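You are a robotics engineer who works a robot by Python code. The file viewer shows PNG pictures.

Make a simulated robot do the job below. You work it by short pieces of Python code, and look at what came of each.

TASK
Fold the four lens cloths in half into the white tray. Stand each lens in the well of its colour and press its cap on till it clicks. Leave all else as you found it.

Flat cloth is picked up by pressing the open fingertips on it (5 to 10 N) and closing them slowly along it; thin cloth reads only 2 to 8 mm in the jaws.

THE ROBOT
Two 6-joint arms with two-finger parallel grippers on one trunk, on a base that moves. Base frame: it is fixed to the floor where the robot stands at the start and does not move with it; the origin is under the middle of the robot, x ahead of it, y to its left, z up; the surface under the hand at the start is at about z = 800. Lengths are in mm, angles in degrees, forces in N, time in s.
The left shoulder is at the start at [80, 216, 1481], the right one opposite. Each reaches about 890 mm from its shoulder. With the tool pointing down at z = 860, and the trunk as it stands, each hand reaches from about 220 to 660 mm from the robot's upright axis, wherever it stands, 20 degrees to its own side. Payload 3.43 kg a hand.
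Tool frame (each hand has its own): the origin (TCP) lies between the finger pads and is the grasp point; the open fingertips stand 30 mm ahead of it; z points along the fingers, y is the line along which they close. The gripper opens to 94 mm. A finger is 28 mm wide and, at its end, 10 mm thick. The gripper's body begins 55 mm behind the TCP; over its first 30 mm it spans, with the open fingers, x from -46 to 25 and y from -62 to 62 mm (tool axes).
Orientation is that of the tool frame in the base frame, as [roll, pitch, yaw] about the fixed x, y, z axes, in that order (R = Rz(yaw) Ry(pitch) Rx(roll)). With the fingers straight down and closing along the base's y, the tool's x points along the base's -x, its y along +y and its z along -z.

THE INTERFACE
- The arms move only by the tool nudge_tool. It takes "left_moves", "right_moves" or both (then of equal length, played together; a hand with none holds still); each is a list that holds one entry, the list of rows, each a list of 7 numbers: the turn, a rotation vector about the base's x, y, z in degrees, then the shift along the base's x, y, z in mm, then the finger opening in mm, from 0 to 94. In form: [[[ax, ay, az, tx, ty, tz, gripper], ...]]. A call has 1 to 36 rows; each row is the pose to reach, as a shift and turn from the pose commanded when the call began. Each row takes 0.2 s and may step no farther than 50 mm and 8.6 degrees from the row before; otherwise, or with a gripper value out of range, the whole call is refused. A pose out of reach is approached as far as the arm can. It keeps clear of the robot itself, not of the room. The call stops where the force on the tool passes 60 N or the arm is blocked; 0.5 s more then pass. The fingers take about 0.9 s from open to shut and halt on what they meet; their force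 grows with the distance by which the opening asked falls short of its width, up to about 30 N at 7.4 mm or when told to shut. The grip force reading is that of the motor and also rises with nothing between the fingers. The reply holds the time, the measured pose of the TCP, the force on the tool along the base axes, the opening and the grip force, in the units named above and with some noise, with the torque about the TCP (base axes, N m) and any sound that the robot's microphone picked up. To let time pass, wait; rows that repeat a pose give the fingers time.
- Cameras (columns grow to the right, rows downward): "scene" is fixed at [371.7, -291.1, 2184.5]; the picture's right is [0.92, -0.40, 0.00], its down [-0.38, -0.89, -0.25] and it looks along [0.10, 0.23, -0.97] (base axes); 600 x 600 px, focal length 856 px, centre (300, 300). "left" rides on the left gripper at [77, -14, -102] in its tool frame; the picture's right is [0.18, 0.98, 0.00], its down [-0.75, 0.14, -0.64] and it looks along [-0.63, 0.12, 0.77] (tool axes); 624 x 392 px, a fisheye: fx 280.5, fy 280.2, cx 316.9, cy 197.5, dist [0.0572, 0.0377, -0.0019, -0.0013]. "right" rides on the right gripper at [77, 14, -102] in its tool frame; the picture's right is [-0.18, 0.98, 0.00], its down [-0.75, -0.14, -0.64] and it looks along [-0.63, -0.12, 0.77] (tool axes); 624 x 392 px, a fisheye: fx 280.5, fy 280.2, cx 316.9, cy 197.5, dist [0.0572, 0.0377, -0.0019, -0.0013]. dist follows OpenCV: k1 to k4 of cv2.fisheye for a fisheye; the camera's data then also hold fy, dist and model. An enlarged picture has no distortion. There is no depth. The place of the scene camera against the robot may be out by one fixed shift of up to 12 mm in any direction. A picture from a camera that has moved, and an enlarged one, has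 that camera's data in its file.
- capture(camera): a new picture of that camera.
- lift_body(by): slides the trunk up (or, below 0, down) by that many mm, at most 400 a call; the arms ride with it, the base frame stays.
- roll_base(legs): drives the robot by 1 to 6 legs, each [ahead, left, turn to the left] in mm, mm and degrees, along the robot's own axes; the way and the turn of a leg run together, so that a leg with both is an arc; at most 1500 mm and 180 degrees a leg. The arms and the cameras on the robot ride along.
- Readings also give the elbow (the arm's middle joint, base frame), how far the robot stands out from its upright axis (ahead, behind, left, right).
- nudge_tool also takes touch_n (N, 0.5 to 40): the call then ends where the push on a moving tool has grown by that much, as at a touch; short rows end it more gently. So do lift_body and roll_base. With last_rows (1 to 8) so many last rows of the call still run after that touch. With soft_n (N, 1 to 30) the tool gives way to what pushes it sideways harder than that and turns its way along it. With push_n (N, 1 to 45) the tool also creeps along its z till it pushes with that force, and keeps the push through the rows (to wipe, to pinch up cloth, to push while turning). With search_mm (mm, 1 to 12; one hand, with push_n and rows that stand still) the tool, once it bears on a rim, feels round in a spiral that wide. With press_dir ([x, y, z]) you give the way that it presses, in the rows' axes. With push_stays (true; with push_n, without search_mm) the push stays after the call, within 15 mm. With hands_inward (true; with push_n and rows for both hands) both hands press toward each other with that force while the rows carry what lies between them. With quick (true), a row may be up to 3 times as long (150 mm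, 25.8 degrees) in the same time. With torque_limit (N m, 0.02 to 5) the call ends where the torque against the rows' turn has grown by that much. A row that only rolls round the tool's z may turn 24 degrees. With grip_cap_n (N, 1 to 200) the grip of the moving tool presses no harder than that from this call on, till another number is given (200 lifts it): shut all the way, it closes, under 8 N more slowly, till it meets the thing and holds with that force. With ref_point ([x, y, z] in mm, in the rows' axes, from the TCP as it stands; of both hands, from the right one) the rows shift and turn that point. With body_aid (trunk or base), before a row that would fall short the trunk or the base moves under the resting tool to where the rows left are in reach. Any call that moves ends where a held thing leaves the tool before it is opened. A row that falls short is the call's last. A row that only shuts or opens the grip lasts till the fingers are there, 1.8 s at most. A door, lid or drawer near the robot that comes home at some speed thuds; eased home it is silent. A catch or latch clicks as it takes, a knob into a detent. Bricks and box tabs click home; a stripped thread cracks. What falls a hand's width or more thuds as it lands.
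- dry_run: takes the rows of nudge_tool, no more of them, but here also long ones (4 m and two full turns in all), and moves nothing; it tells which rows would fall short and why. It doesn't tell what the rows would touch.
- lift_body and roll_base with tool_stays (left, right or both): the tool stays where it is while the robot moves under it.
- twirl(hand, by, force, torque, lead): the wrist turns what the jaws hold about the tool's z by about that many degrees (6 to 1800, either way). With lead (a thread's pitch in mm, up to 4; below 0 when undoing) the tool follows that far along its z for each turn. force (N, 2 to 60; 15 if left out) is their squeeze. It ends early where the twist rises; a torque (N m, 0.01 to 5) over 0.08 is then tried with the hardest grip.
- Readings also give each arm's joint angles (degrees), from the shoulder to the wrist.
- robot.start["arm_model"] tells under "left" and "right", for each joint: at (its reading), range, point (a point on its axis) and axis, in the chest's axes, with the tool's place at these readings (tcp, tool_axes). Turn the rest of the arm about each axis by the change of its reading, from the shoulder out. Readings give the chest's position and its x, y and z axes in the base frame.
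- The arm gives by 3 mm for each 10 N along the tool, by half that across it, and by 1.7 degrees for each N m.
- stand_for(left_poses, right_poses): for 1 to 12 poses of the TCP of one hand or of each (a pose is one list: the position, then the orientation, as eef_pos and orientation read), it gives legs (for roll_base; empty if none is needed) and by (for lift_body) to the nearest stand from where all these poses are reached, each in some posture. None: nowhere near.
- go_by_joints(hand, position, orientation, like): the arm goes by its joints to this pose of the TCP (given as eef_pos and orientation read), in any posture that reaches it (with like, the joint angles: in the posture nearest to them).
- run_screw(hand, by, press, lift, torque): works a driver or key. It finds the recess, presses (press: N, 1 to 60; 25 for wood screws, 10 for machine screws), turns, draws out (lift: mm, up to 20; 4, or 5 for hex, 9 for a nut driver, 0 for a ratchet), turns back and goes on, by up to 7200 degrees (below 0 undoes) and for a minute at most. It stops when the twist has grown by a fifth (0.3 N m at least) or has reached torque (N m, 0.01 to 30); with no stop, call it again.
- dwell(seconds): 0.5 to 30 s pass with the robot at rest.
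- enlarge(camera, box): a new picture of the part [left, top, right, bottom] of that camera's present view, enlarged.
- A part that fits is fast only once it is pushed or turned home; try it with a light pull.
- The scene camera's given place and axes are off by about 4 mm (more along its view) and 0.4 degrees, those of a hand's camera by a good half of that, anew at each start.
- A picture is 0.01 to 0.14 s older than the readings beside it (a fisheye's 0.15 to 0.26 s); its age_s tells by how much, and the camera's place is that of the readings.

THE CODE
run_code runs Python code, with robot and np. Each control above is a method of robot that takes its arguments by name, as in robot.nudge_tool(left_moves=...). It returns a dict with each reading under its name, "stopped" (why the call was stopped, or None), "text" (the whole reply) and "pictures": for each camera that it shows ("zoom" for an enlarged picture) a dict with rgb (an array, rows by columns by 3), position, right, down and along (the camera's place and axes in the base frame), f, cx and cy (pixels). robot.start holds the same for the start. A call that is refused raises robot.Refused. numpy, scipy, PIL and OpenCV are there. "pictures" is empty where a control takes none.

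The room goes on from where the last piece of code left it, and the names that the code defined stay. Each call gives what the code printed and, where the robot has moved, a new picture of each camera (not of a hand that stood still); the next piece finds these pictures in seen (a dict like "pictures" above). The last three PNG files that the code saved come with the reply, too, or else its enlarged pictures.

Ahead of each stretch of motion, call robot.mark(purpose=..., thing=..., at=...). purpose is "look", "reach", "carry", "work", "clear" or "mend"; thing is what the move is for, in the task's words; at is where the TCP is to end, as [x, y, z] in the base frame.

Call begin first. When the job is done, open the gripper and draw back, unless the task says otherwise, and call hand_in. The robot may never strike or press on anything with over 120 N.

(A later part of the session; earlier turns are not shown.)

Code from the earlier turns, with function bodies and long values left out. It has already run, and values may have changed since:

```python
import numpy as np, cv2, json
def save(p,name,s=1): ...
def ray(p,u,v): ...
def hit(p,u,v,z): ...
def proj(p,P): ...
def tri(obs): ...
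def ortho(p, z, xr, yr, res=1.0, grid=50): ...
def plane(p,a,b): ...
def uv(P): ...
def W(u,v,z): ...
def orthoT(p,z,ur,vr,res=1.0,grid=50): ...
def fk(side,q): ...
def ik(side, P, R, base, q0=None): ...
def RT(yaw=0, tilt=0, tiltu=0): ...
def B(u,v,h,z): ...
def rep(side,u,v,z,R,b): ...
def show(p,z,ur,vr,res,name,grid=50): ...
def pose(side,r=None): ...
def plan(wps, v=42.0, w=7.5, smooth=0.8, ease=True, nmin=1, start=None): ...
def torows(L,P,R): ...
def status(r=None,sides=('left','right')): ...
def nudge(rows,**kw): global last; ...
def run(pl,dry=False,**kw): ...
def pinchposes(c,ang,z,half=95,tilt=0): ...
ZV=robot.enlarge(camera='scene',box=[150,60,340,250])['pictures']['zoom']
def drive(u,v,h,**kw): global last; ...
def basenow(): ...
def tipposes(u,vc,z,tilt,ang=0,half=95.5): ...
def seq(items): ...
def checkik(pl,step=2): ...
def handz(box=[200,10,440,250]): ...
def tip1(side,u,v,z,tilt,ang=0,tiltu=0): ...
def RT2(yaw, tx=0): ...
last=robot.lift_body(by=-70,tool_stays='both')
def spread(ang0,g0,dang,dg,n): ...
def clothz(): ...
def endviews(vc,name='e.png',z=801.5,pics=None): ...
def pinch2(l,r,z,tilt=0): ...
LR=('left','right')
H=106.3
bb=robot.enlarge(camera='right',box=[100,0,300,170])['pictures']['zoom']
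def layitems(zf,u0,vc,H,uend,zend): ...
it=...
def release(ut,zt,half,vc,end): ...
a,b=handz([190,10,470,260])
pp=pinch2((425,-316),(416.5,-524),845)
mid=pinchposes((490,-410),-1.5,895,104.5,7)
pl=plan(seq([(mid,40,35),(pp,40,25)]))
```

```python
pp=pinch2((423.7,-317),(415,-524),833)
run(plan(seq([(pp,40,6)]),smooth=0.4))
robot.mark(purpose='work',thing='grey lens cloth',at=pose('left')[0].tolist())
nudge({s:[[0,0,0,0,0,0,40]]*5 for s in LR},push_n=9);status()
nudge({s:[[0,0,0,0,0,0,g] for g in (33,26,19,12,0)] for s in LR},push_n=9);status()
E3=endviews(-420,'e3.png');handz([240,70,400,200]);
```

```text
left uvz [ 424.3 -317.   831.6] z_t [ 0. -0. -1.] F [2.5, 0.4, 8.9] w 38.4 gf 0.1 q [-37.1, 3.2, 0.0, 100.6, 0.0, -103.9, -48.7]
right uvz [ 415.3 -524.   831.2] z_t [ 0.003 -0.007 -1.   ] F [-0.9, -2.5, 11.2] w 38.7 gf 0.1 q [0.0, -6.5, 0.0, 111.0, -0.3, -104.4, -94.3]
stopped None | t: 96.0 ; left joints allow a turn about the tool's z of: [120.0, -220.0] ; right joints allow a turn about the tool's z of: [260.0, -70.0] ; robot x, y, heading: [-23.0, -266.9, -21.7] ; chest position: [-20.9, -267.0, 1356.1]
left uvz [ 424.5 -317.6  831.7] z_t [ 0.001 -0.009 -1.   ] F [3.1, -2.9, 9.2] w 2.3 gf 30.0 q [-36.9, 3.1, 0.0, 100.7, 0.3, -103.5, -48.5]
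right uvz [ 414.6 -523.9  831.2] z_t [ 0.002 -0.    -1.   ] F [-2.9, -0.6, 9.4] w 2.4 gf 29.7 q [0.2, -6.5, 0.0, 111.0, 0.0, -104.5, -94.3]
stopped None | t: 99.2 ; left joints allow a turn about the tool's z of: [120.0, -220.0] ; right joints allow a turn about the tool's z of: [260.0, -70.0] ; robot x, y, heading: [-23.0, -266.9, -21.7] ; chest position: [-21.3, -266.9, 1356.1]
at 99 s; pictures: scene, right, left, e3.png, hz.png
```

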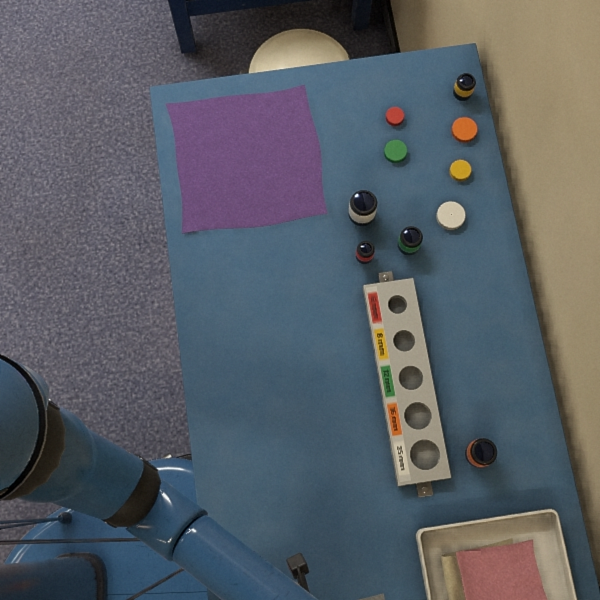

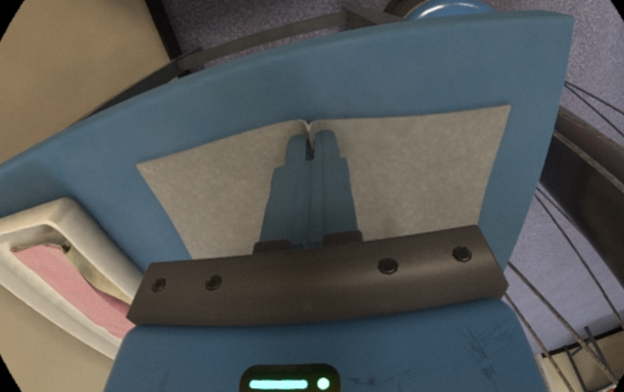

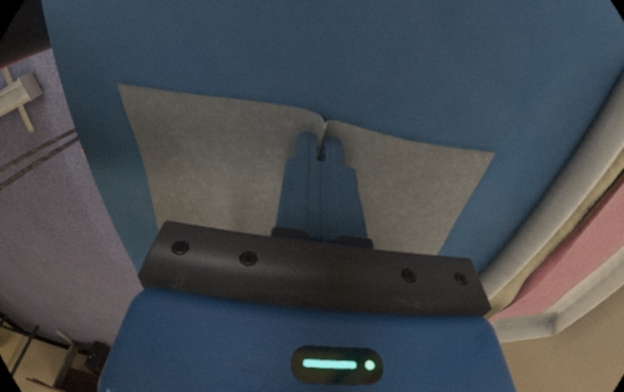

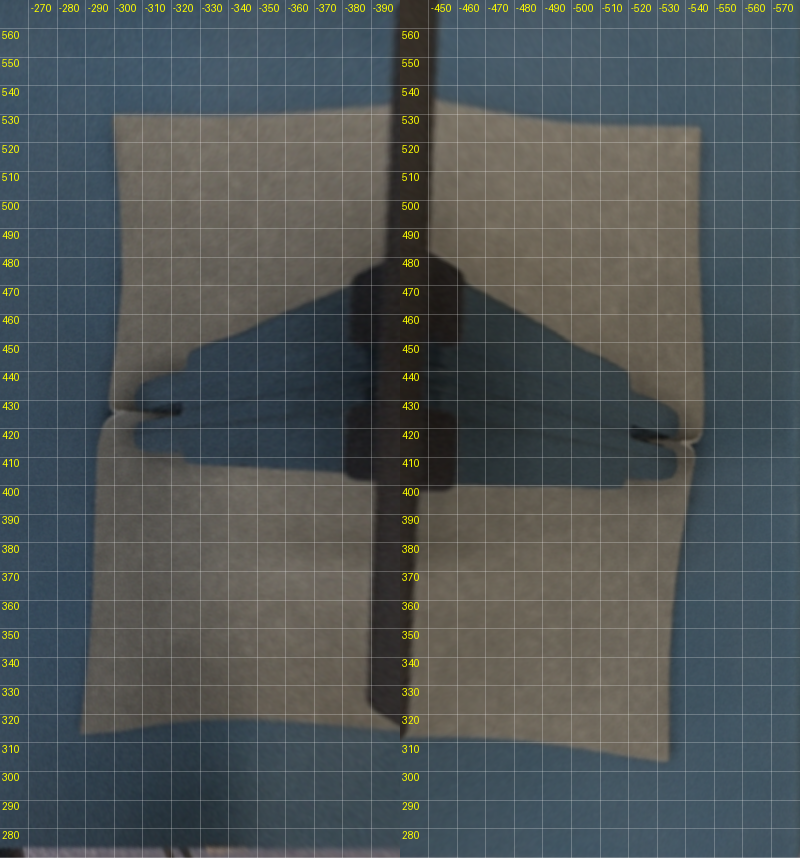

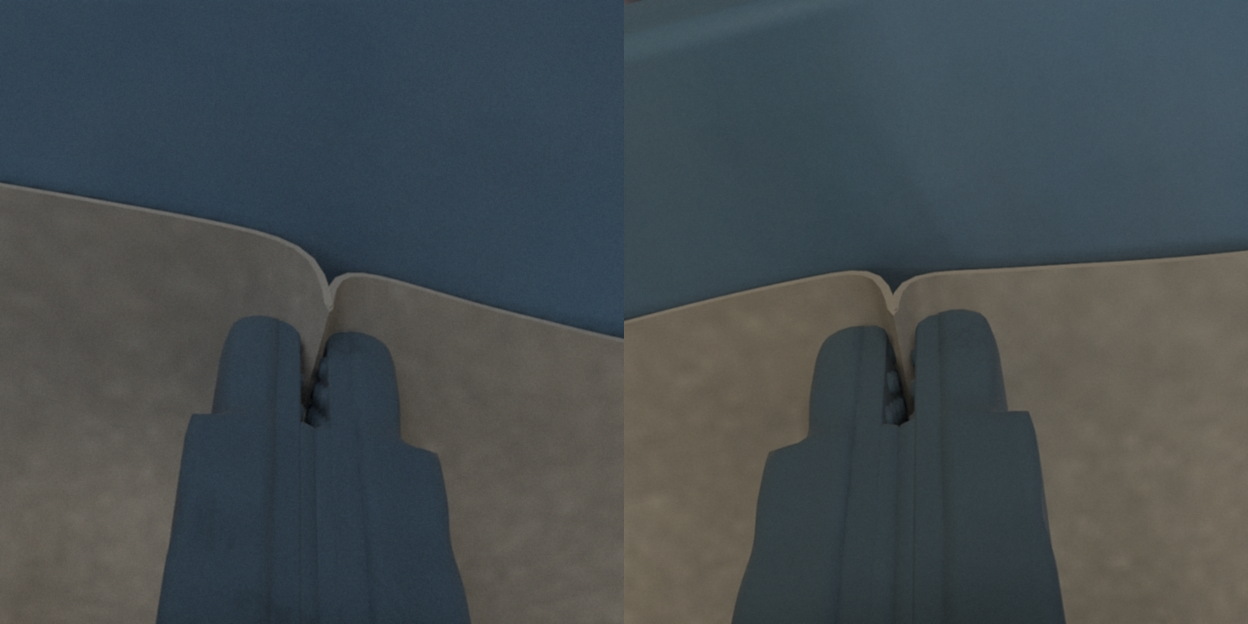

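```python
H=103.4
robot.mark(purpose='carry',thing='grey lens cloth',at=tipposes(669,-377,826,30,half=H)['left'][0].tolist())
it=[(tipposes(419.5,-420.7,840,0,-2.7,H),0,14),(tipposes(440,-418,905,10,-2,H),0,22),(tipposes(505,-405,957,21,-1,H),0,28),(tipposes(620,-385,964,22,0,H),0,32),(tipposes(745,-377,960,23,0,H),0,28)]
pl=plan(seq(it+layitems(807,784,-377,H,669,826)));checkik(pl);print(len(pl['left']));run(pl);status()
a,b=handz([200,10,470,250])
save(np.hstack([np.array(orthoT(p,810,(590,830),(-560,-200),0.55)) for p in (a,b)]),'c.png')
```

```text
35
left uvz [ 653.6 -272.8  847.7] z_t [ 0.491  0.001 -0.871] F [1.4, -2.5, -0.3] w 2.3 gf 29.5 q [-21.7, 15.5, 0.0, 82.9, -14.2, -72.6, -60.8]
right uvz [ 654.8 -479.9  848. ] z_t [ 0.499 -0.003 -0.867] F [0.8, 0.0, 2.6] w 2.3 gf 29.7 q [-7.6, 14.7, 0.0, 83.9, -0.7, -68.7, -89.2]
stopped None | t: 106.7 ; left joints allow a turn about the tool's z of: [110.0, -230.0] ; right joints allow a turn about the tool's z of: [260.0, -80.0] ; robot x, y, heading: [-22.9, -266.9, -21.7] ; chest position: [-19.4, -268.1, 1356.0]
at 107 s; pictures: scene, right, left, hz.png, c.png
```

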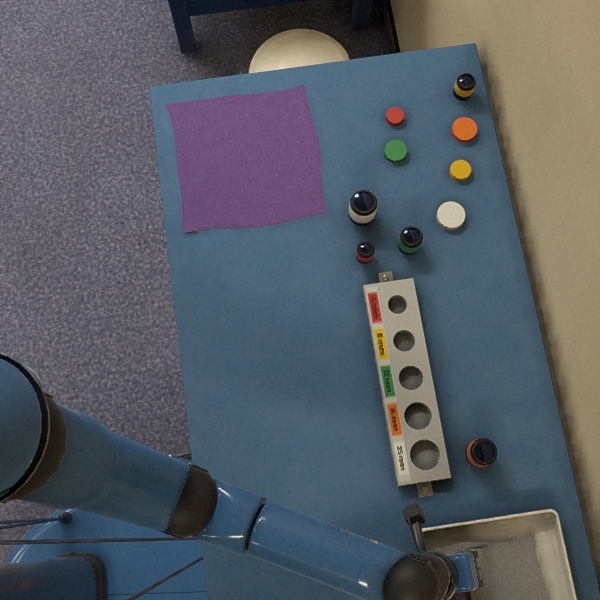

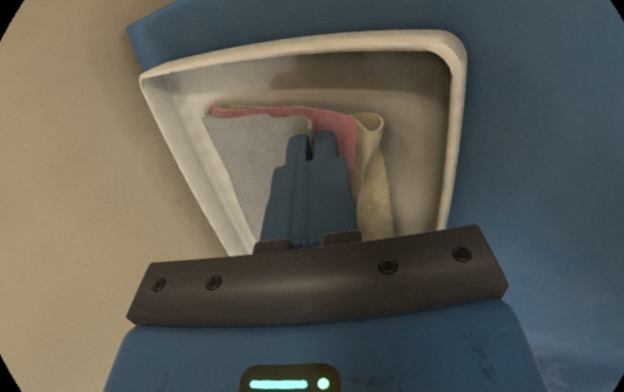

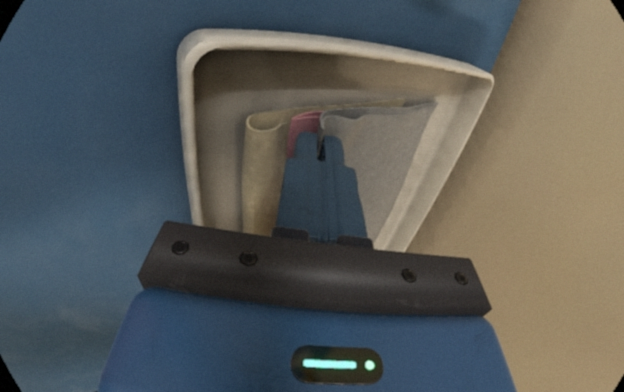

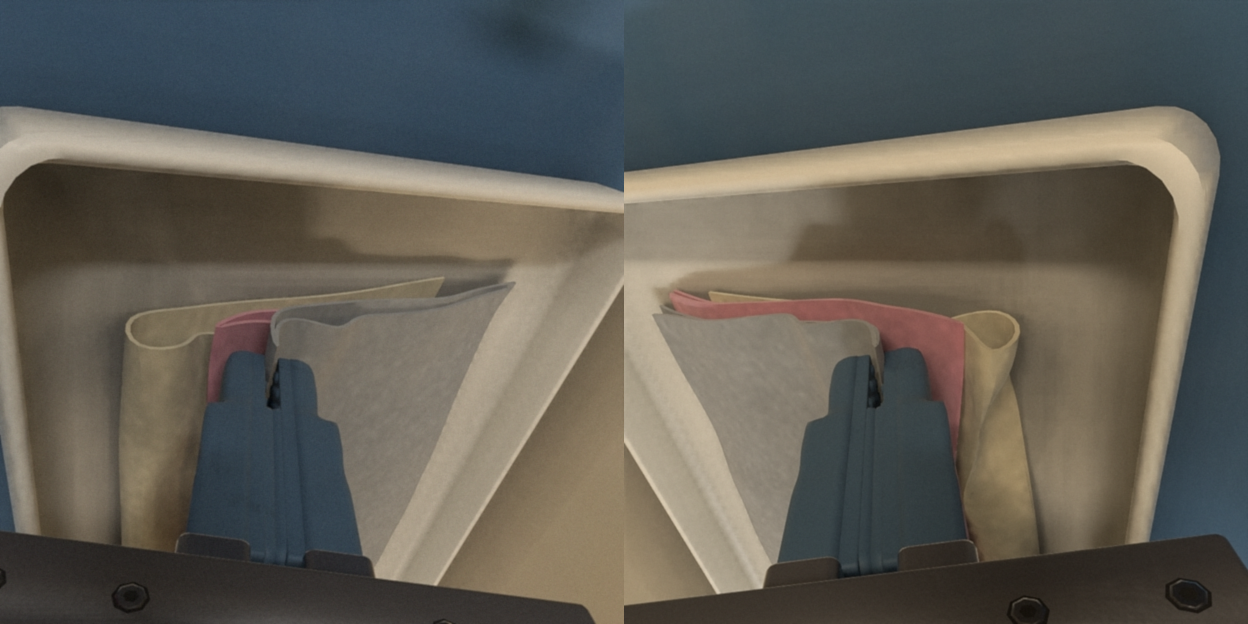

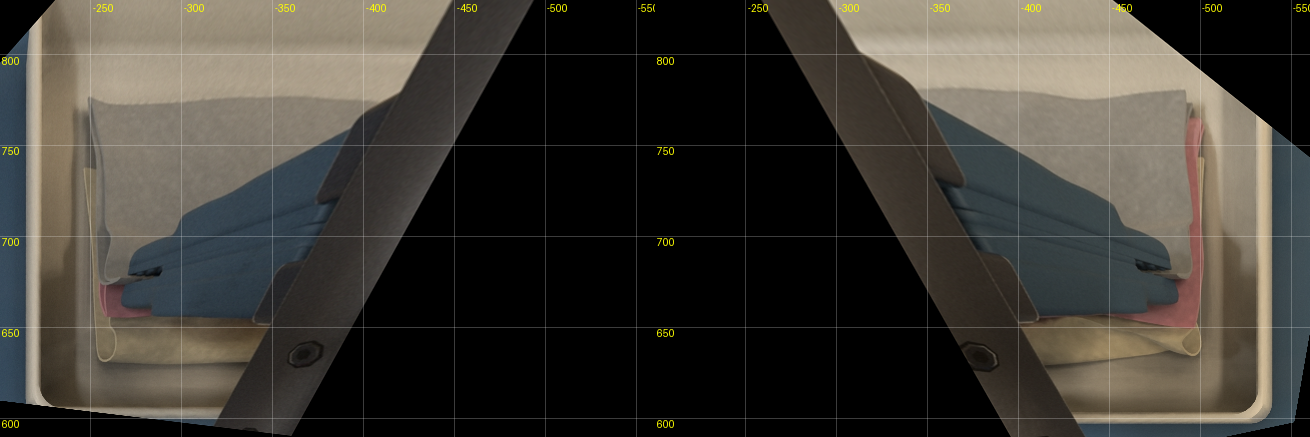

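```python
robot.mark(purpose='clear',thing='grey lens cloth',at=tipposes(612,-365,900,20,half=H)['left'][0].tolist())
release(669,822,H,-376.5,tipposes(612,-365,902,20,0,H));status()
a,b=handz([190,10,470,260])
save(np.hstack([np.array(orthoT(p,812,(590,830),(-560,-200),0.55)) for p in (a,b)]),'c.png')
show(ZV,801,(270,600),(290,620),0.5,'b.png')
```

```text
left uvz [ 602.  -262.   929.8] z_t [ 0.35   0.002 -0.937] F [0.1, -2.1, -2.8] w 38.3 gf 0.0 q [-21.9, 14.4, 0.0, 101.9, -9.8, -98.1, -64.5]
right uvz [ 602.  -469.2  930.4] z_t [ 0.34   0.004 -0.94 ] F [0.0, -1.8, 0.5] w 38.3 gf 0.1 q [-8.9, 14.5, 0.0, 102.0, -0.5, -96.6, -87.7]
stopped None | t: 109.3 ; left joints allow a turn about the tool's z of: [100.0, -230.0] ; right joints allow a turn about the tool's z of: [260.0, -80.0] ; robot x, y, heading: [-23.0, -266.9, -21.7] ; chest position: [-19.5, -268.0, 1356.0]
at 109 s; pictures: scene, right, left, hz.png, c.png, b.png
```

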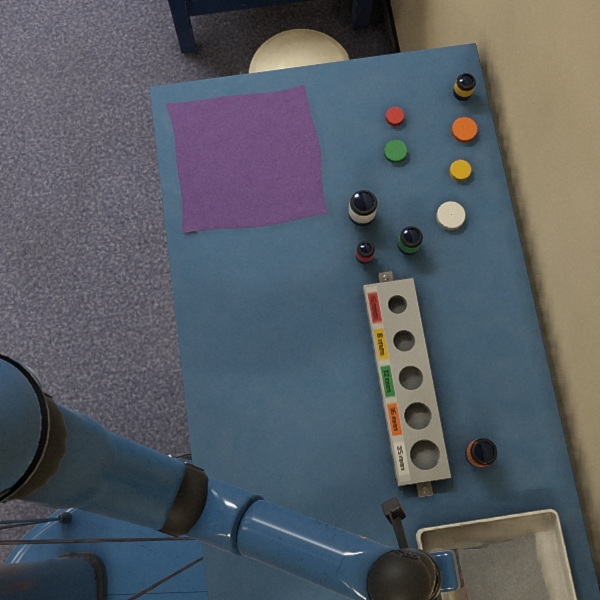

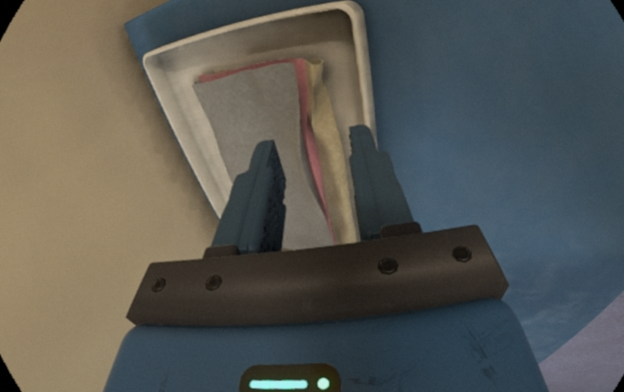

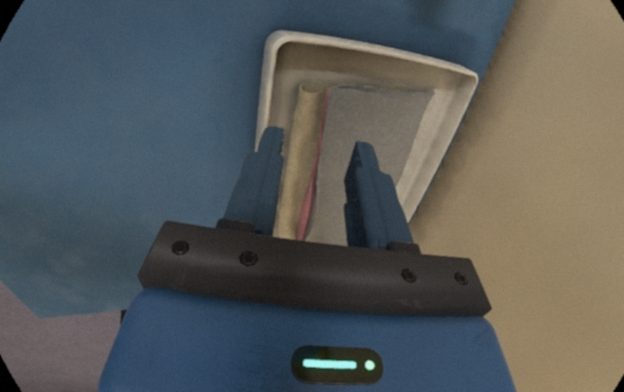

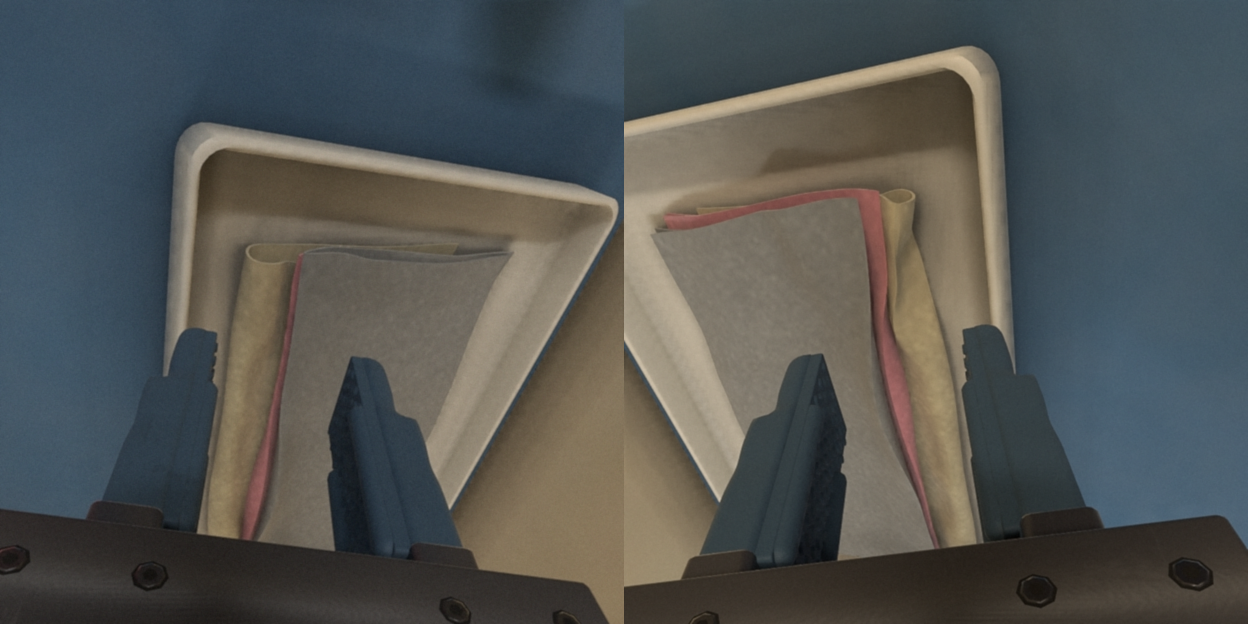

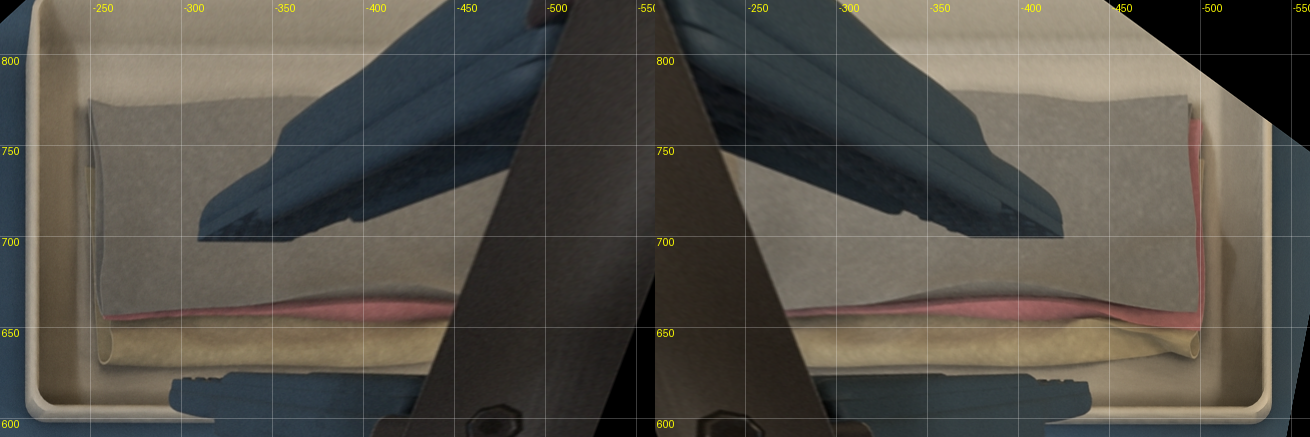

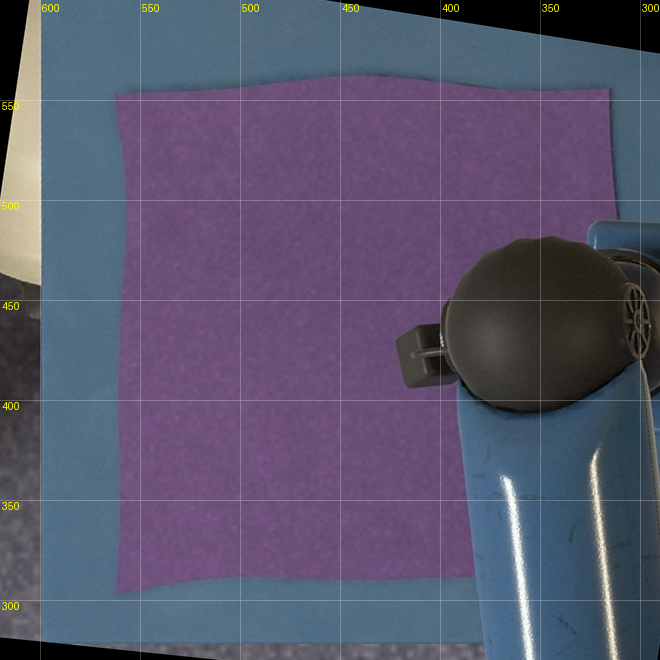

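```python
robot.mark(purpose='reach',thing='purple lens cloth',at=W(420,551,831).tolist())
pp=pinch2((420,551-524),(423,343-524),865)
mid=pinchposes((500,-240),0,915,104,11)
pl=plan(seq([(mid,40,42),(pp,40,38)]));checkik(pl);run(pl)
drive(47,260,-6.7);status()
E0=endviews(447)
```

```text
base [ 49.6 255.8   0. ] -6.5
left uvz [415.3 547.7 866.2] z_t [-0.005  0.005 -1.   ] F [0.8, -0.7, 0.3] w 38.3 gf 0.0 q [24.4, -10.6, 0.0, 121.4, -0.3, -111.0, -107.0]
right uvz [418.7 339.8 864.8] z_t [ 0.003  0.002 -1.   ] F [-0.9, -2.6, 1.5] w 38.3 gf 0.0 q [-50.6, 14.4, 0.0, 92.3, -0.1, -106.5, -46.8]
stopped None | t: 116.0 ; robot x, y, heading: [114.1, 234.2, -21.5] ; chest position: [111.4, 233.6, 1356.0]
at 116 s; pictures: scene, right, left, e.png
```

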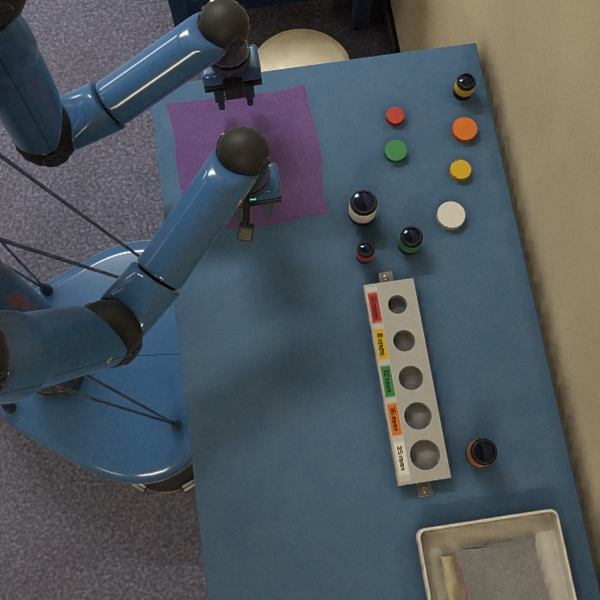

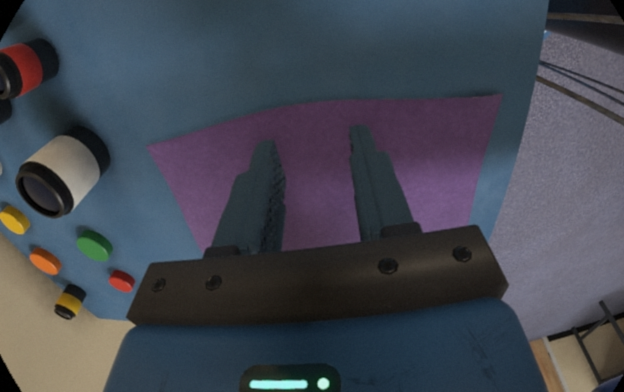

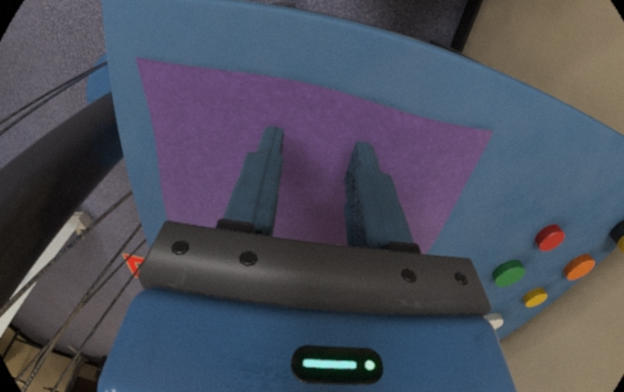

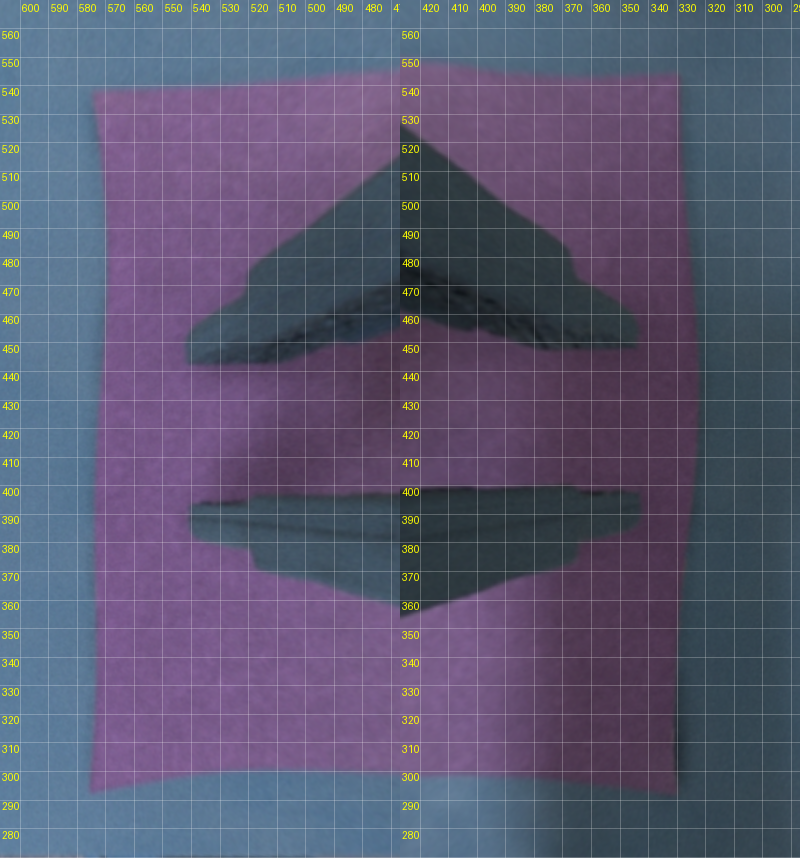

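```python
P6=dict(seen)
ZR2=robot.enlarge(camera='right',box=[0,90,140,230])['pictures']['zoom']
ZR3=robot.enlarge(camera='right',box=[0,190,140,330])['pictures']['zoom']
ZR4=robot.enlarge(camera='right',box=[0,20,100,120])['pictures']['zoom']
ZL2=robot.enlarge(camera='left',box=[480,200,624,344])['pictures']['zoom']
pp=pinch2((418,552),(420,341),833)
run(plan(seq([(pinch2((418,552),(420,341),845),40,12),(pp,40,6)]),smooth=0.4))
robot.mark(purpose='work',thing='purple lens cloth',at=pose('left')[0].tolist())
nudge({s:[[0,0,0,0,0,0,40]]*5 for s in LR},push_n=9);status()
nudge({s:[[0,0,0,0,0,0,g] for g in (33,26,19,12,0)] for s in LR},push_n=9);status()
E3=endviews(447,'e3.png');handz([240,70,400,200]);
save(np.vstack([np.hstack([ZR2['rgb'],ZR3['rgb']]),np.hstack([ZR4['rgb'],ZL2['rgb']])]),'c.png')
```

```text
left uvz [417.9 552.9 831.6] z_t [ 0.003  0.005 -1.   ] F [1.0, -1.8, 8.4] w 38.3 gf 0.1 q [25.1, -11.2, 0.0, 115.5, -0.2, -104.1, -108.1]
right uvz [420.1 342.  831.2] z_t [ 0.002  0.    -1.   ] F [-1.9, -2.9, 9.1] w 38.3 gf 0.1 q [-50.6, 14.2, 0.0, 86.4, -0.1, -100.5, -46.4]
stopped None | t: 118.6 ; left joints allow a turn about the tool's z of: [60.0, -280.0] ; right joints allow a turn about the tool's z of: [210.0, -120.0] ; robot x, y, heading: [114.1, 234.4, -21.5] ; chest position: [110.3, 234.8, 1356.1]
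left uvz [418.1 552.8 831.6] z_t [ 0.002  0.002 -1.   ] F [1.2, -2.1, 7.2] w 2.8 gf 7.2 q [25.1, -11.0, 0.0, 115.3, -0.1, -104.3, -108.4]
right uvz [418.5 342.8 831.2] z_t [ 0.002 -0.002 -1.   ] F [-3.6, -1.6, 7.9] w 2.9 gf 7.8 q [-50.8, 14.2, 0.0, 86.4, -0.1, -100.6, -46.2]
stopped None | t: 126.2 ; left joints allow a turn about the tool's z of: [60.0, -280.0] ; right joints allow a turn about the tool's z of: [210.0, -120.0] ; robot x, y, heading: [114.1, 234.4, -21.5] ; chest position: [109.8, 234.9, 1356.0]
at 126 s; pictures: scene, right, left, e3.png, hz.png, c.png
```

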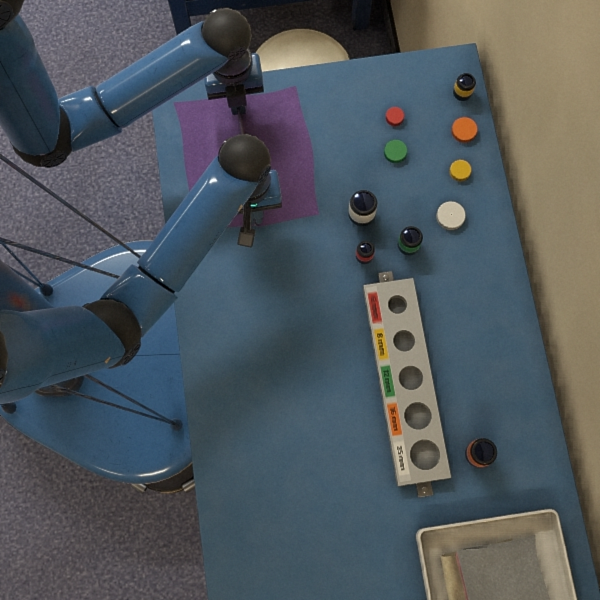

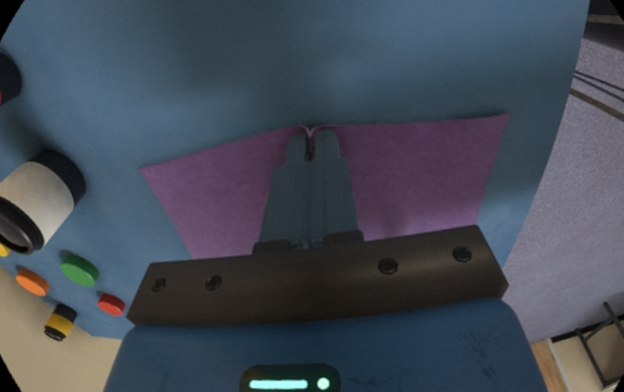

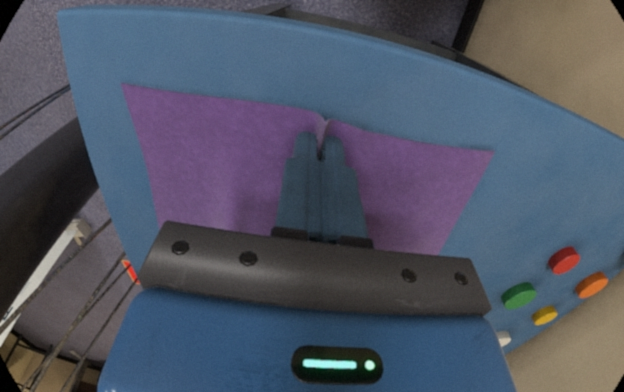

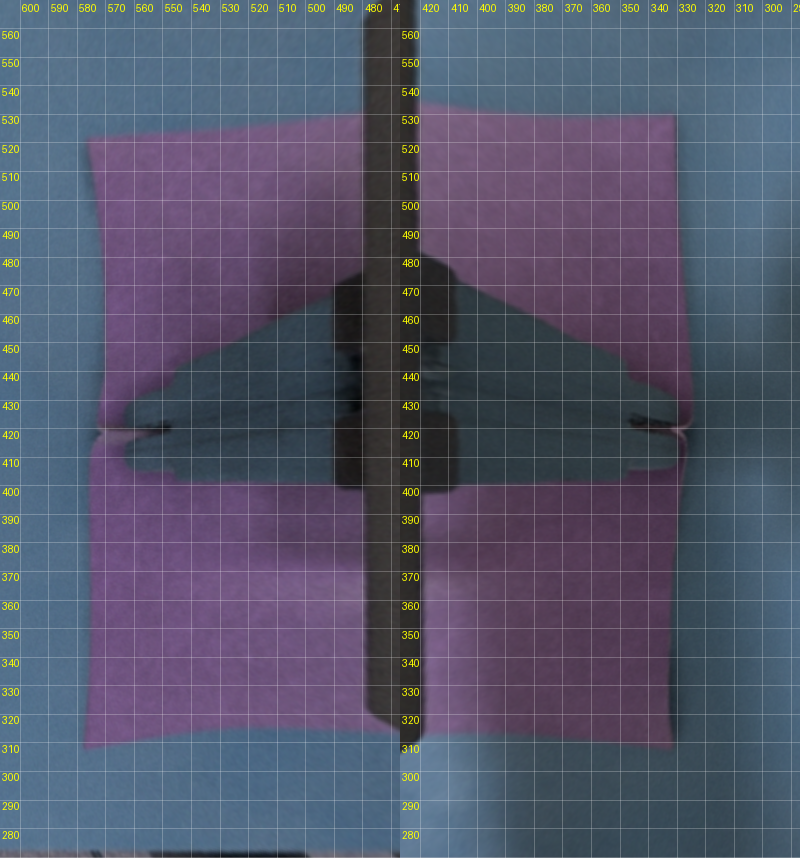

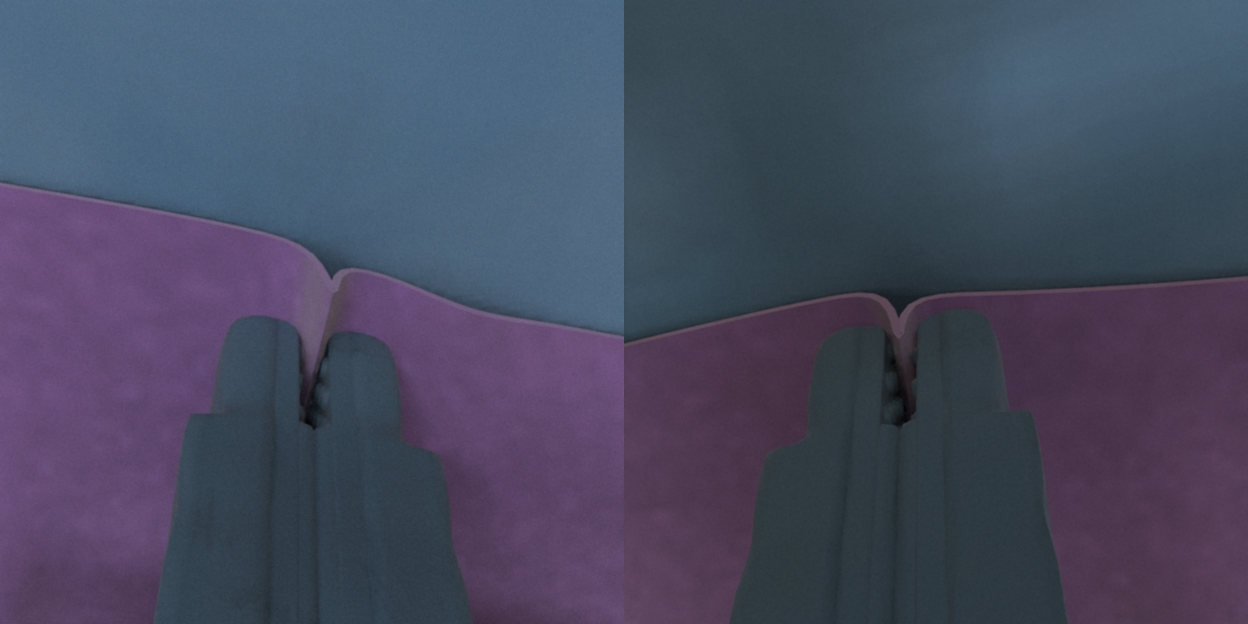

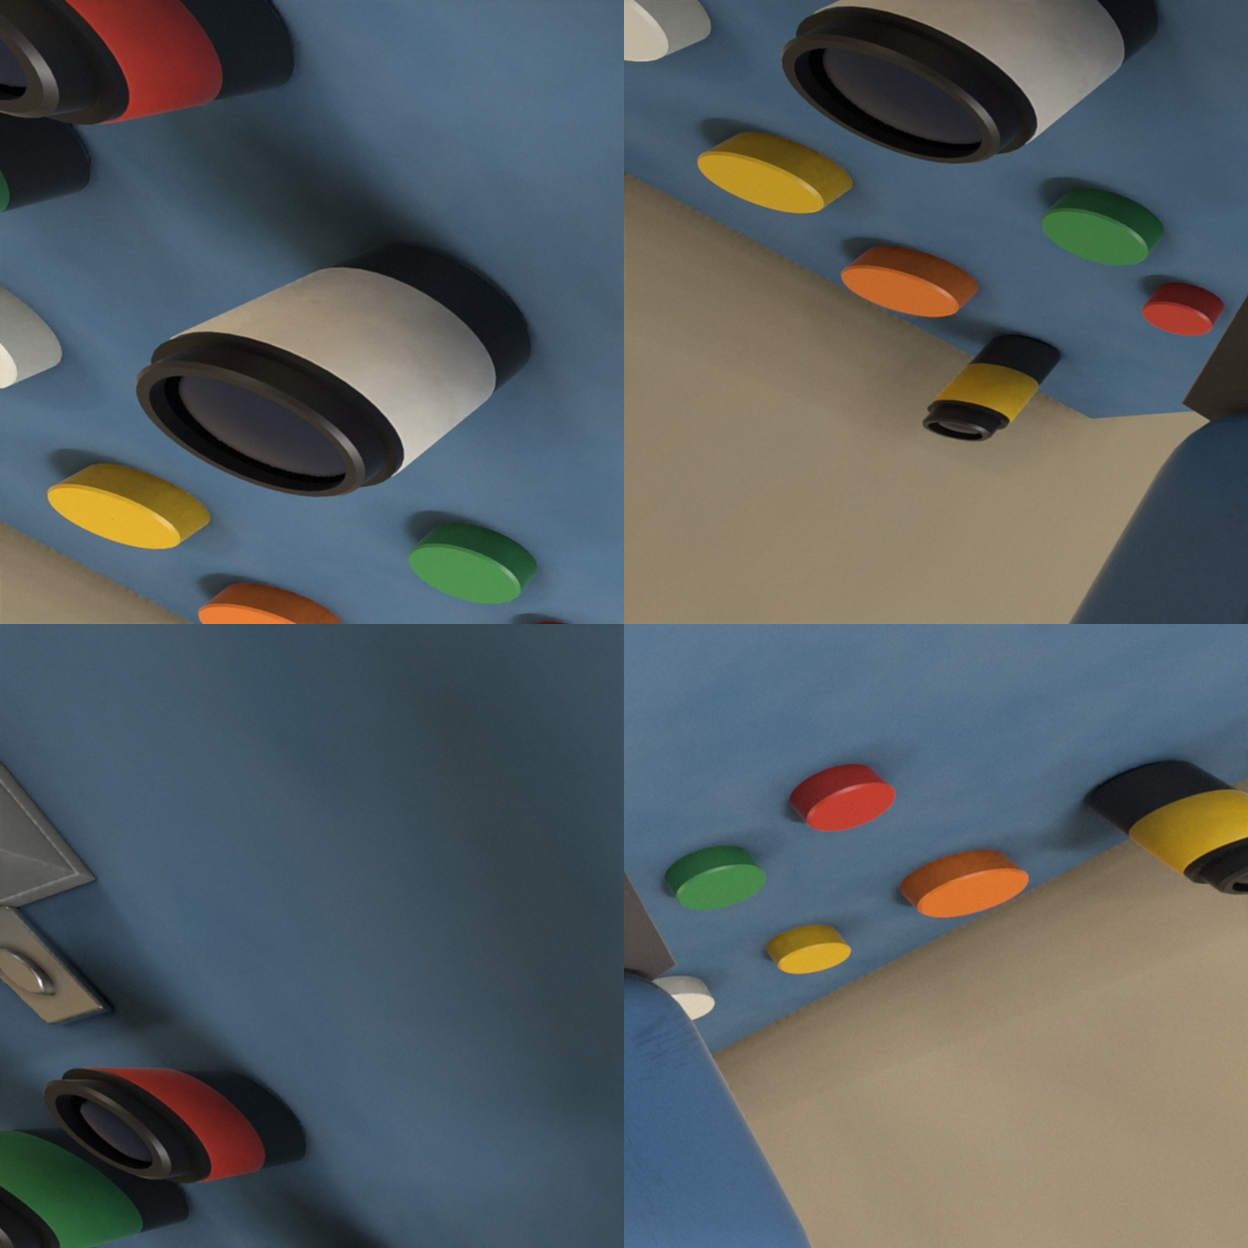

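```python
status()
H=105.1
robot.mark(purpose='carry',thing='purple lens cloth',at=tipposes(665,-379,826,30,half=H)['left'][0].tolist())
it=[(tipposes(418.3,447.8,843,0,0.1,H),0,14),(tipposes(440,440,908,10,0,H),0,22),(tipposes(500,380,958,21,0,H),0,28)]
pl=plan(seq(it));checkik(pl);run(pl);status()
if min(last['left_width'],last['right_width'])>1.5 and not last['stopped']:
    drive(47,-262,-6.7);status()
handz([230,20,400,190]);
```

```text
left uvz [418.1 552.8 831.6] z_t [ 0.002  0.002 -1.   ] F [1.2, -2.1, 7.2] w 2.8 gf 7.2 q [25.1, -11.0, 0.0, 115.3, -0.1, -104.3, -108.4]
right uvz [418.5 342.8 831.2] z_t [ 0.002 -0.002 -1.   ] F [-3.6, -1.6, 7.9] w 2.9 gf 7.8 q [-50.8, 14.2, 0.0, 86.4, -0.1, -100.6, -46.2]
stopped None | t: 126.2 ; left joints allow a turn about the tool's z of: [60.0, -280.0] ; right joints allow a turn about the tool's z of: [210.0, -120.0] ; robot x, y, heading: [114.1, 234.4, -21.5] ; chest position: [109.8, 234.9, 1356.0]
left uvz [488.6 485.5 982.1] z_t [ 0.352 -0.002 -0.936] F [0.8, -0.7, -0.9] w 2.8 gf 7.9 q [11.5, -5.1, 0.0, 136.6, 2.0, -110.9, -93.9]
right uvz [490.5 274.5 981.5] z_t [ 0.353  0.002 -0.935] F [-1.3, 0.9, 1.4] w 2.8 gf 7.1 q [-43.8, 13.5, 0.0, 113.4, -13.1, -109.7, -58.8]
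stopped None | t: 129.5 ; left joints allow a turn about the tool's z of: [70.0, -260.0] ; right joints allow a turn about the tool's z of: [230.0, -110.0] ; robot x, y, heading: [114.1, 234.4, -21.5] ; chest position: [112.0, 235.2, 1356.0]
base [  51.5 -263.7    0. ] -6.199999999999999
left uvz [489.3 -32.4 982.2] z_t [ 0.352  0.001 -0.936] F [1.3, -1.6, 0.3] w 2.8 gf 7.9 q [11.5, -5.2, 0.0, 136.6, 2.0, -110.9, -93.9]
right uvz [ 491.9 -243.4  981.4] z_t [ 0.352  0.002 -0.936] F [-1.2, -0.6, 1.5] w 2.8 gf 6.3 q [-43.8, 13.5, 0.0, 113.4, -13.1, -109.7, -58.8]
stopped None | t: 133.0 ; robot x, y, heading: [-18.5, -268.0, -21.2] ; chest position: [-20.9, -267.0, 1356.0]
at 133 s; pictures: scene, right, left, hz.png
```

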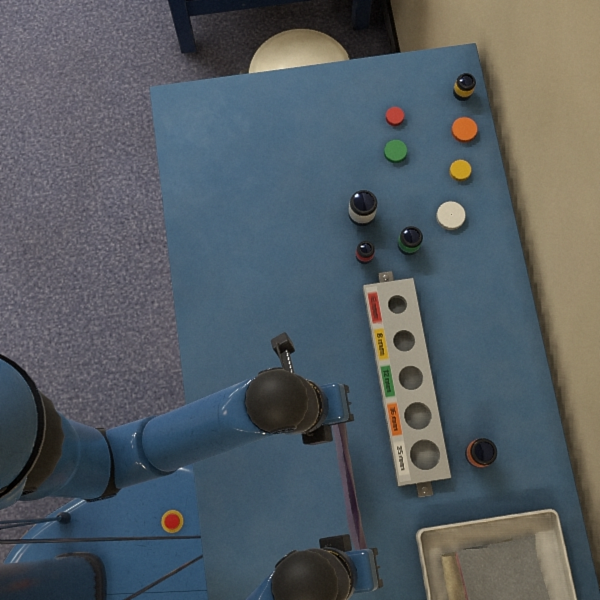

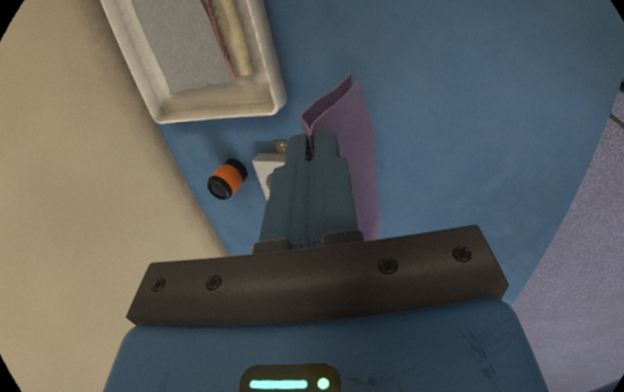

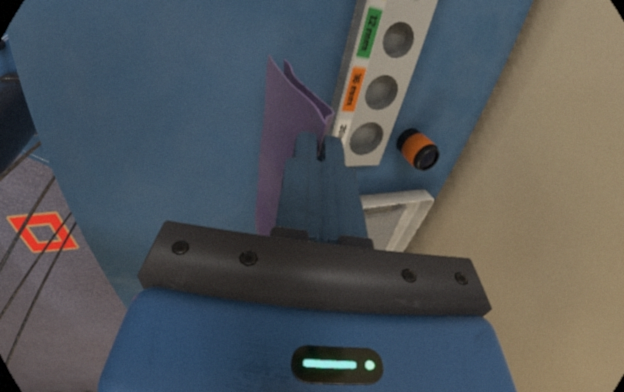

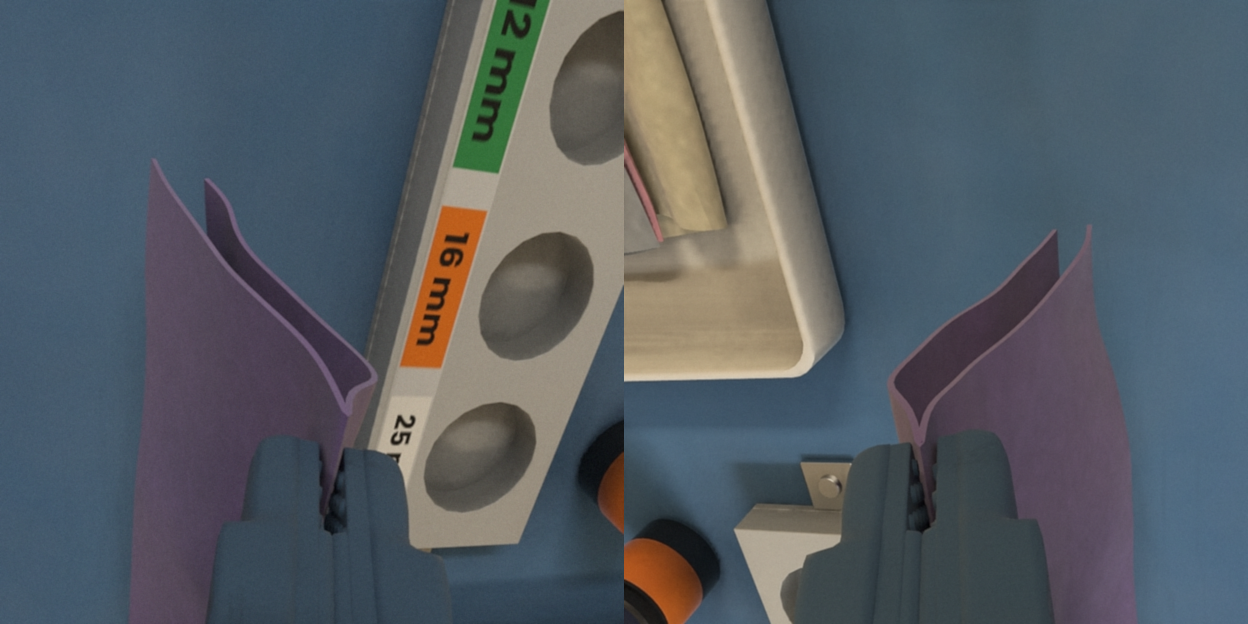

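```python
P7=dict(seen)
ZL3=robot.enlarge(camera='left',box=[310,10,480,180])['pictures']['zoom']
ZR5=robot.enlarge(camera='right',box=[190,120,290,220])['pictures']['zoom']
H=105.4
it=[(tipposes(535,-305,963,22,0,H),0,32),(tipposes(620,-374,965,22,0,H),0,32),(tipposes(745,-381,962,23,0,H),0,28)]+layitems(809,782,-381,H,665,828)
pl=plan(seq(it));checkik(pl);run(pl);status()
a,b=handz([200,10,470,250])
save(np.hstack([np.array(orthoT(p,814,(590,830),(-560,-200),0.55)) for p in (a,b)]),'c.png')
```

```text
left uvz [ 650.2 -274.4  853.3] z_t [ 0.497 -0.003 -0.868] F [1.3, -1.9, 1.2] w 2.6 gf 7.8 q [-22.6, 15.6, 0.0, 83.6, -14.3, -73.0, -60.5]
right uvz [ 649.6 -485.   853.6] z_t [ 0.502  0.001 -0.865] F [0.4, -1.1, 1.6] w 2.8 gf 6.6 q [-6.1, 13.8, 0.0, 86.1, 0.0, -69.8, -90.2]
stopped None | t: 140.1 ; left joints allow a turn about the tool's z of: [110.0, -230.0] ; right joints allow a turn about the tool's z of: [260.0, -80.0] ; robot x, y, heading: [-18.5, -267.8, -21.1] ; chest position: [-20.9, -265.9, 1356.0]
at 140 s; pictures: scene, right, left, hz.png, c.png
```

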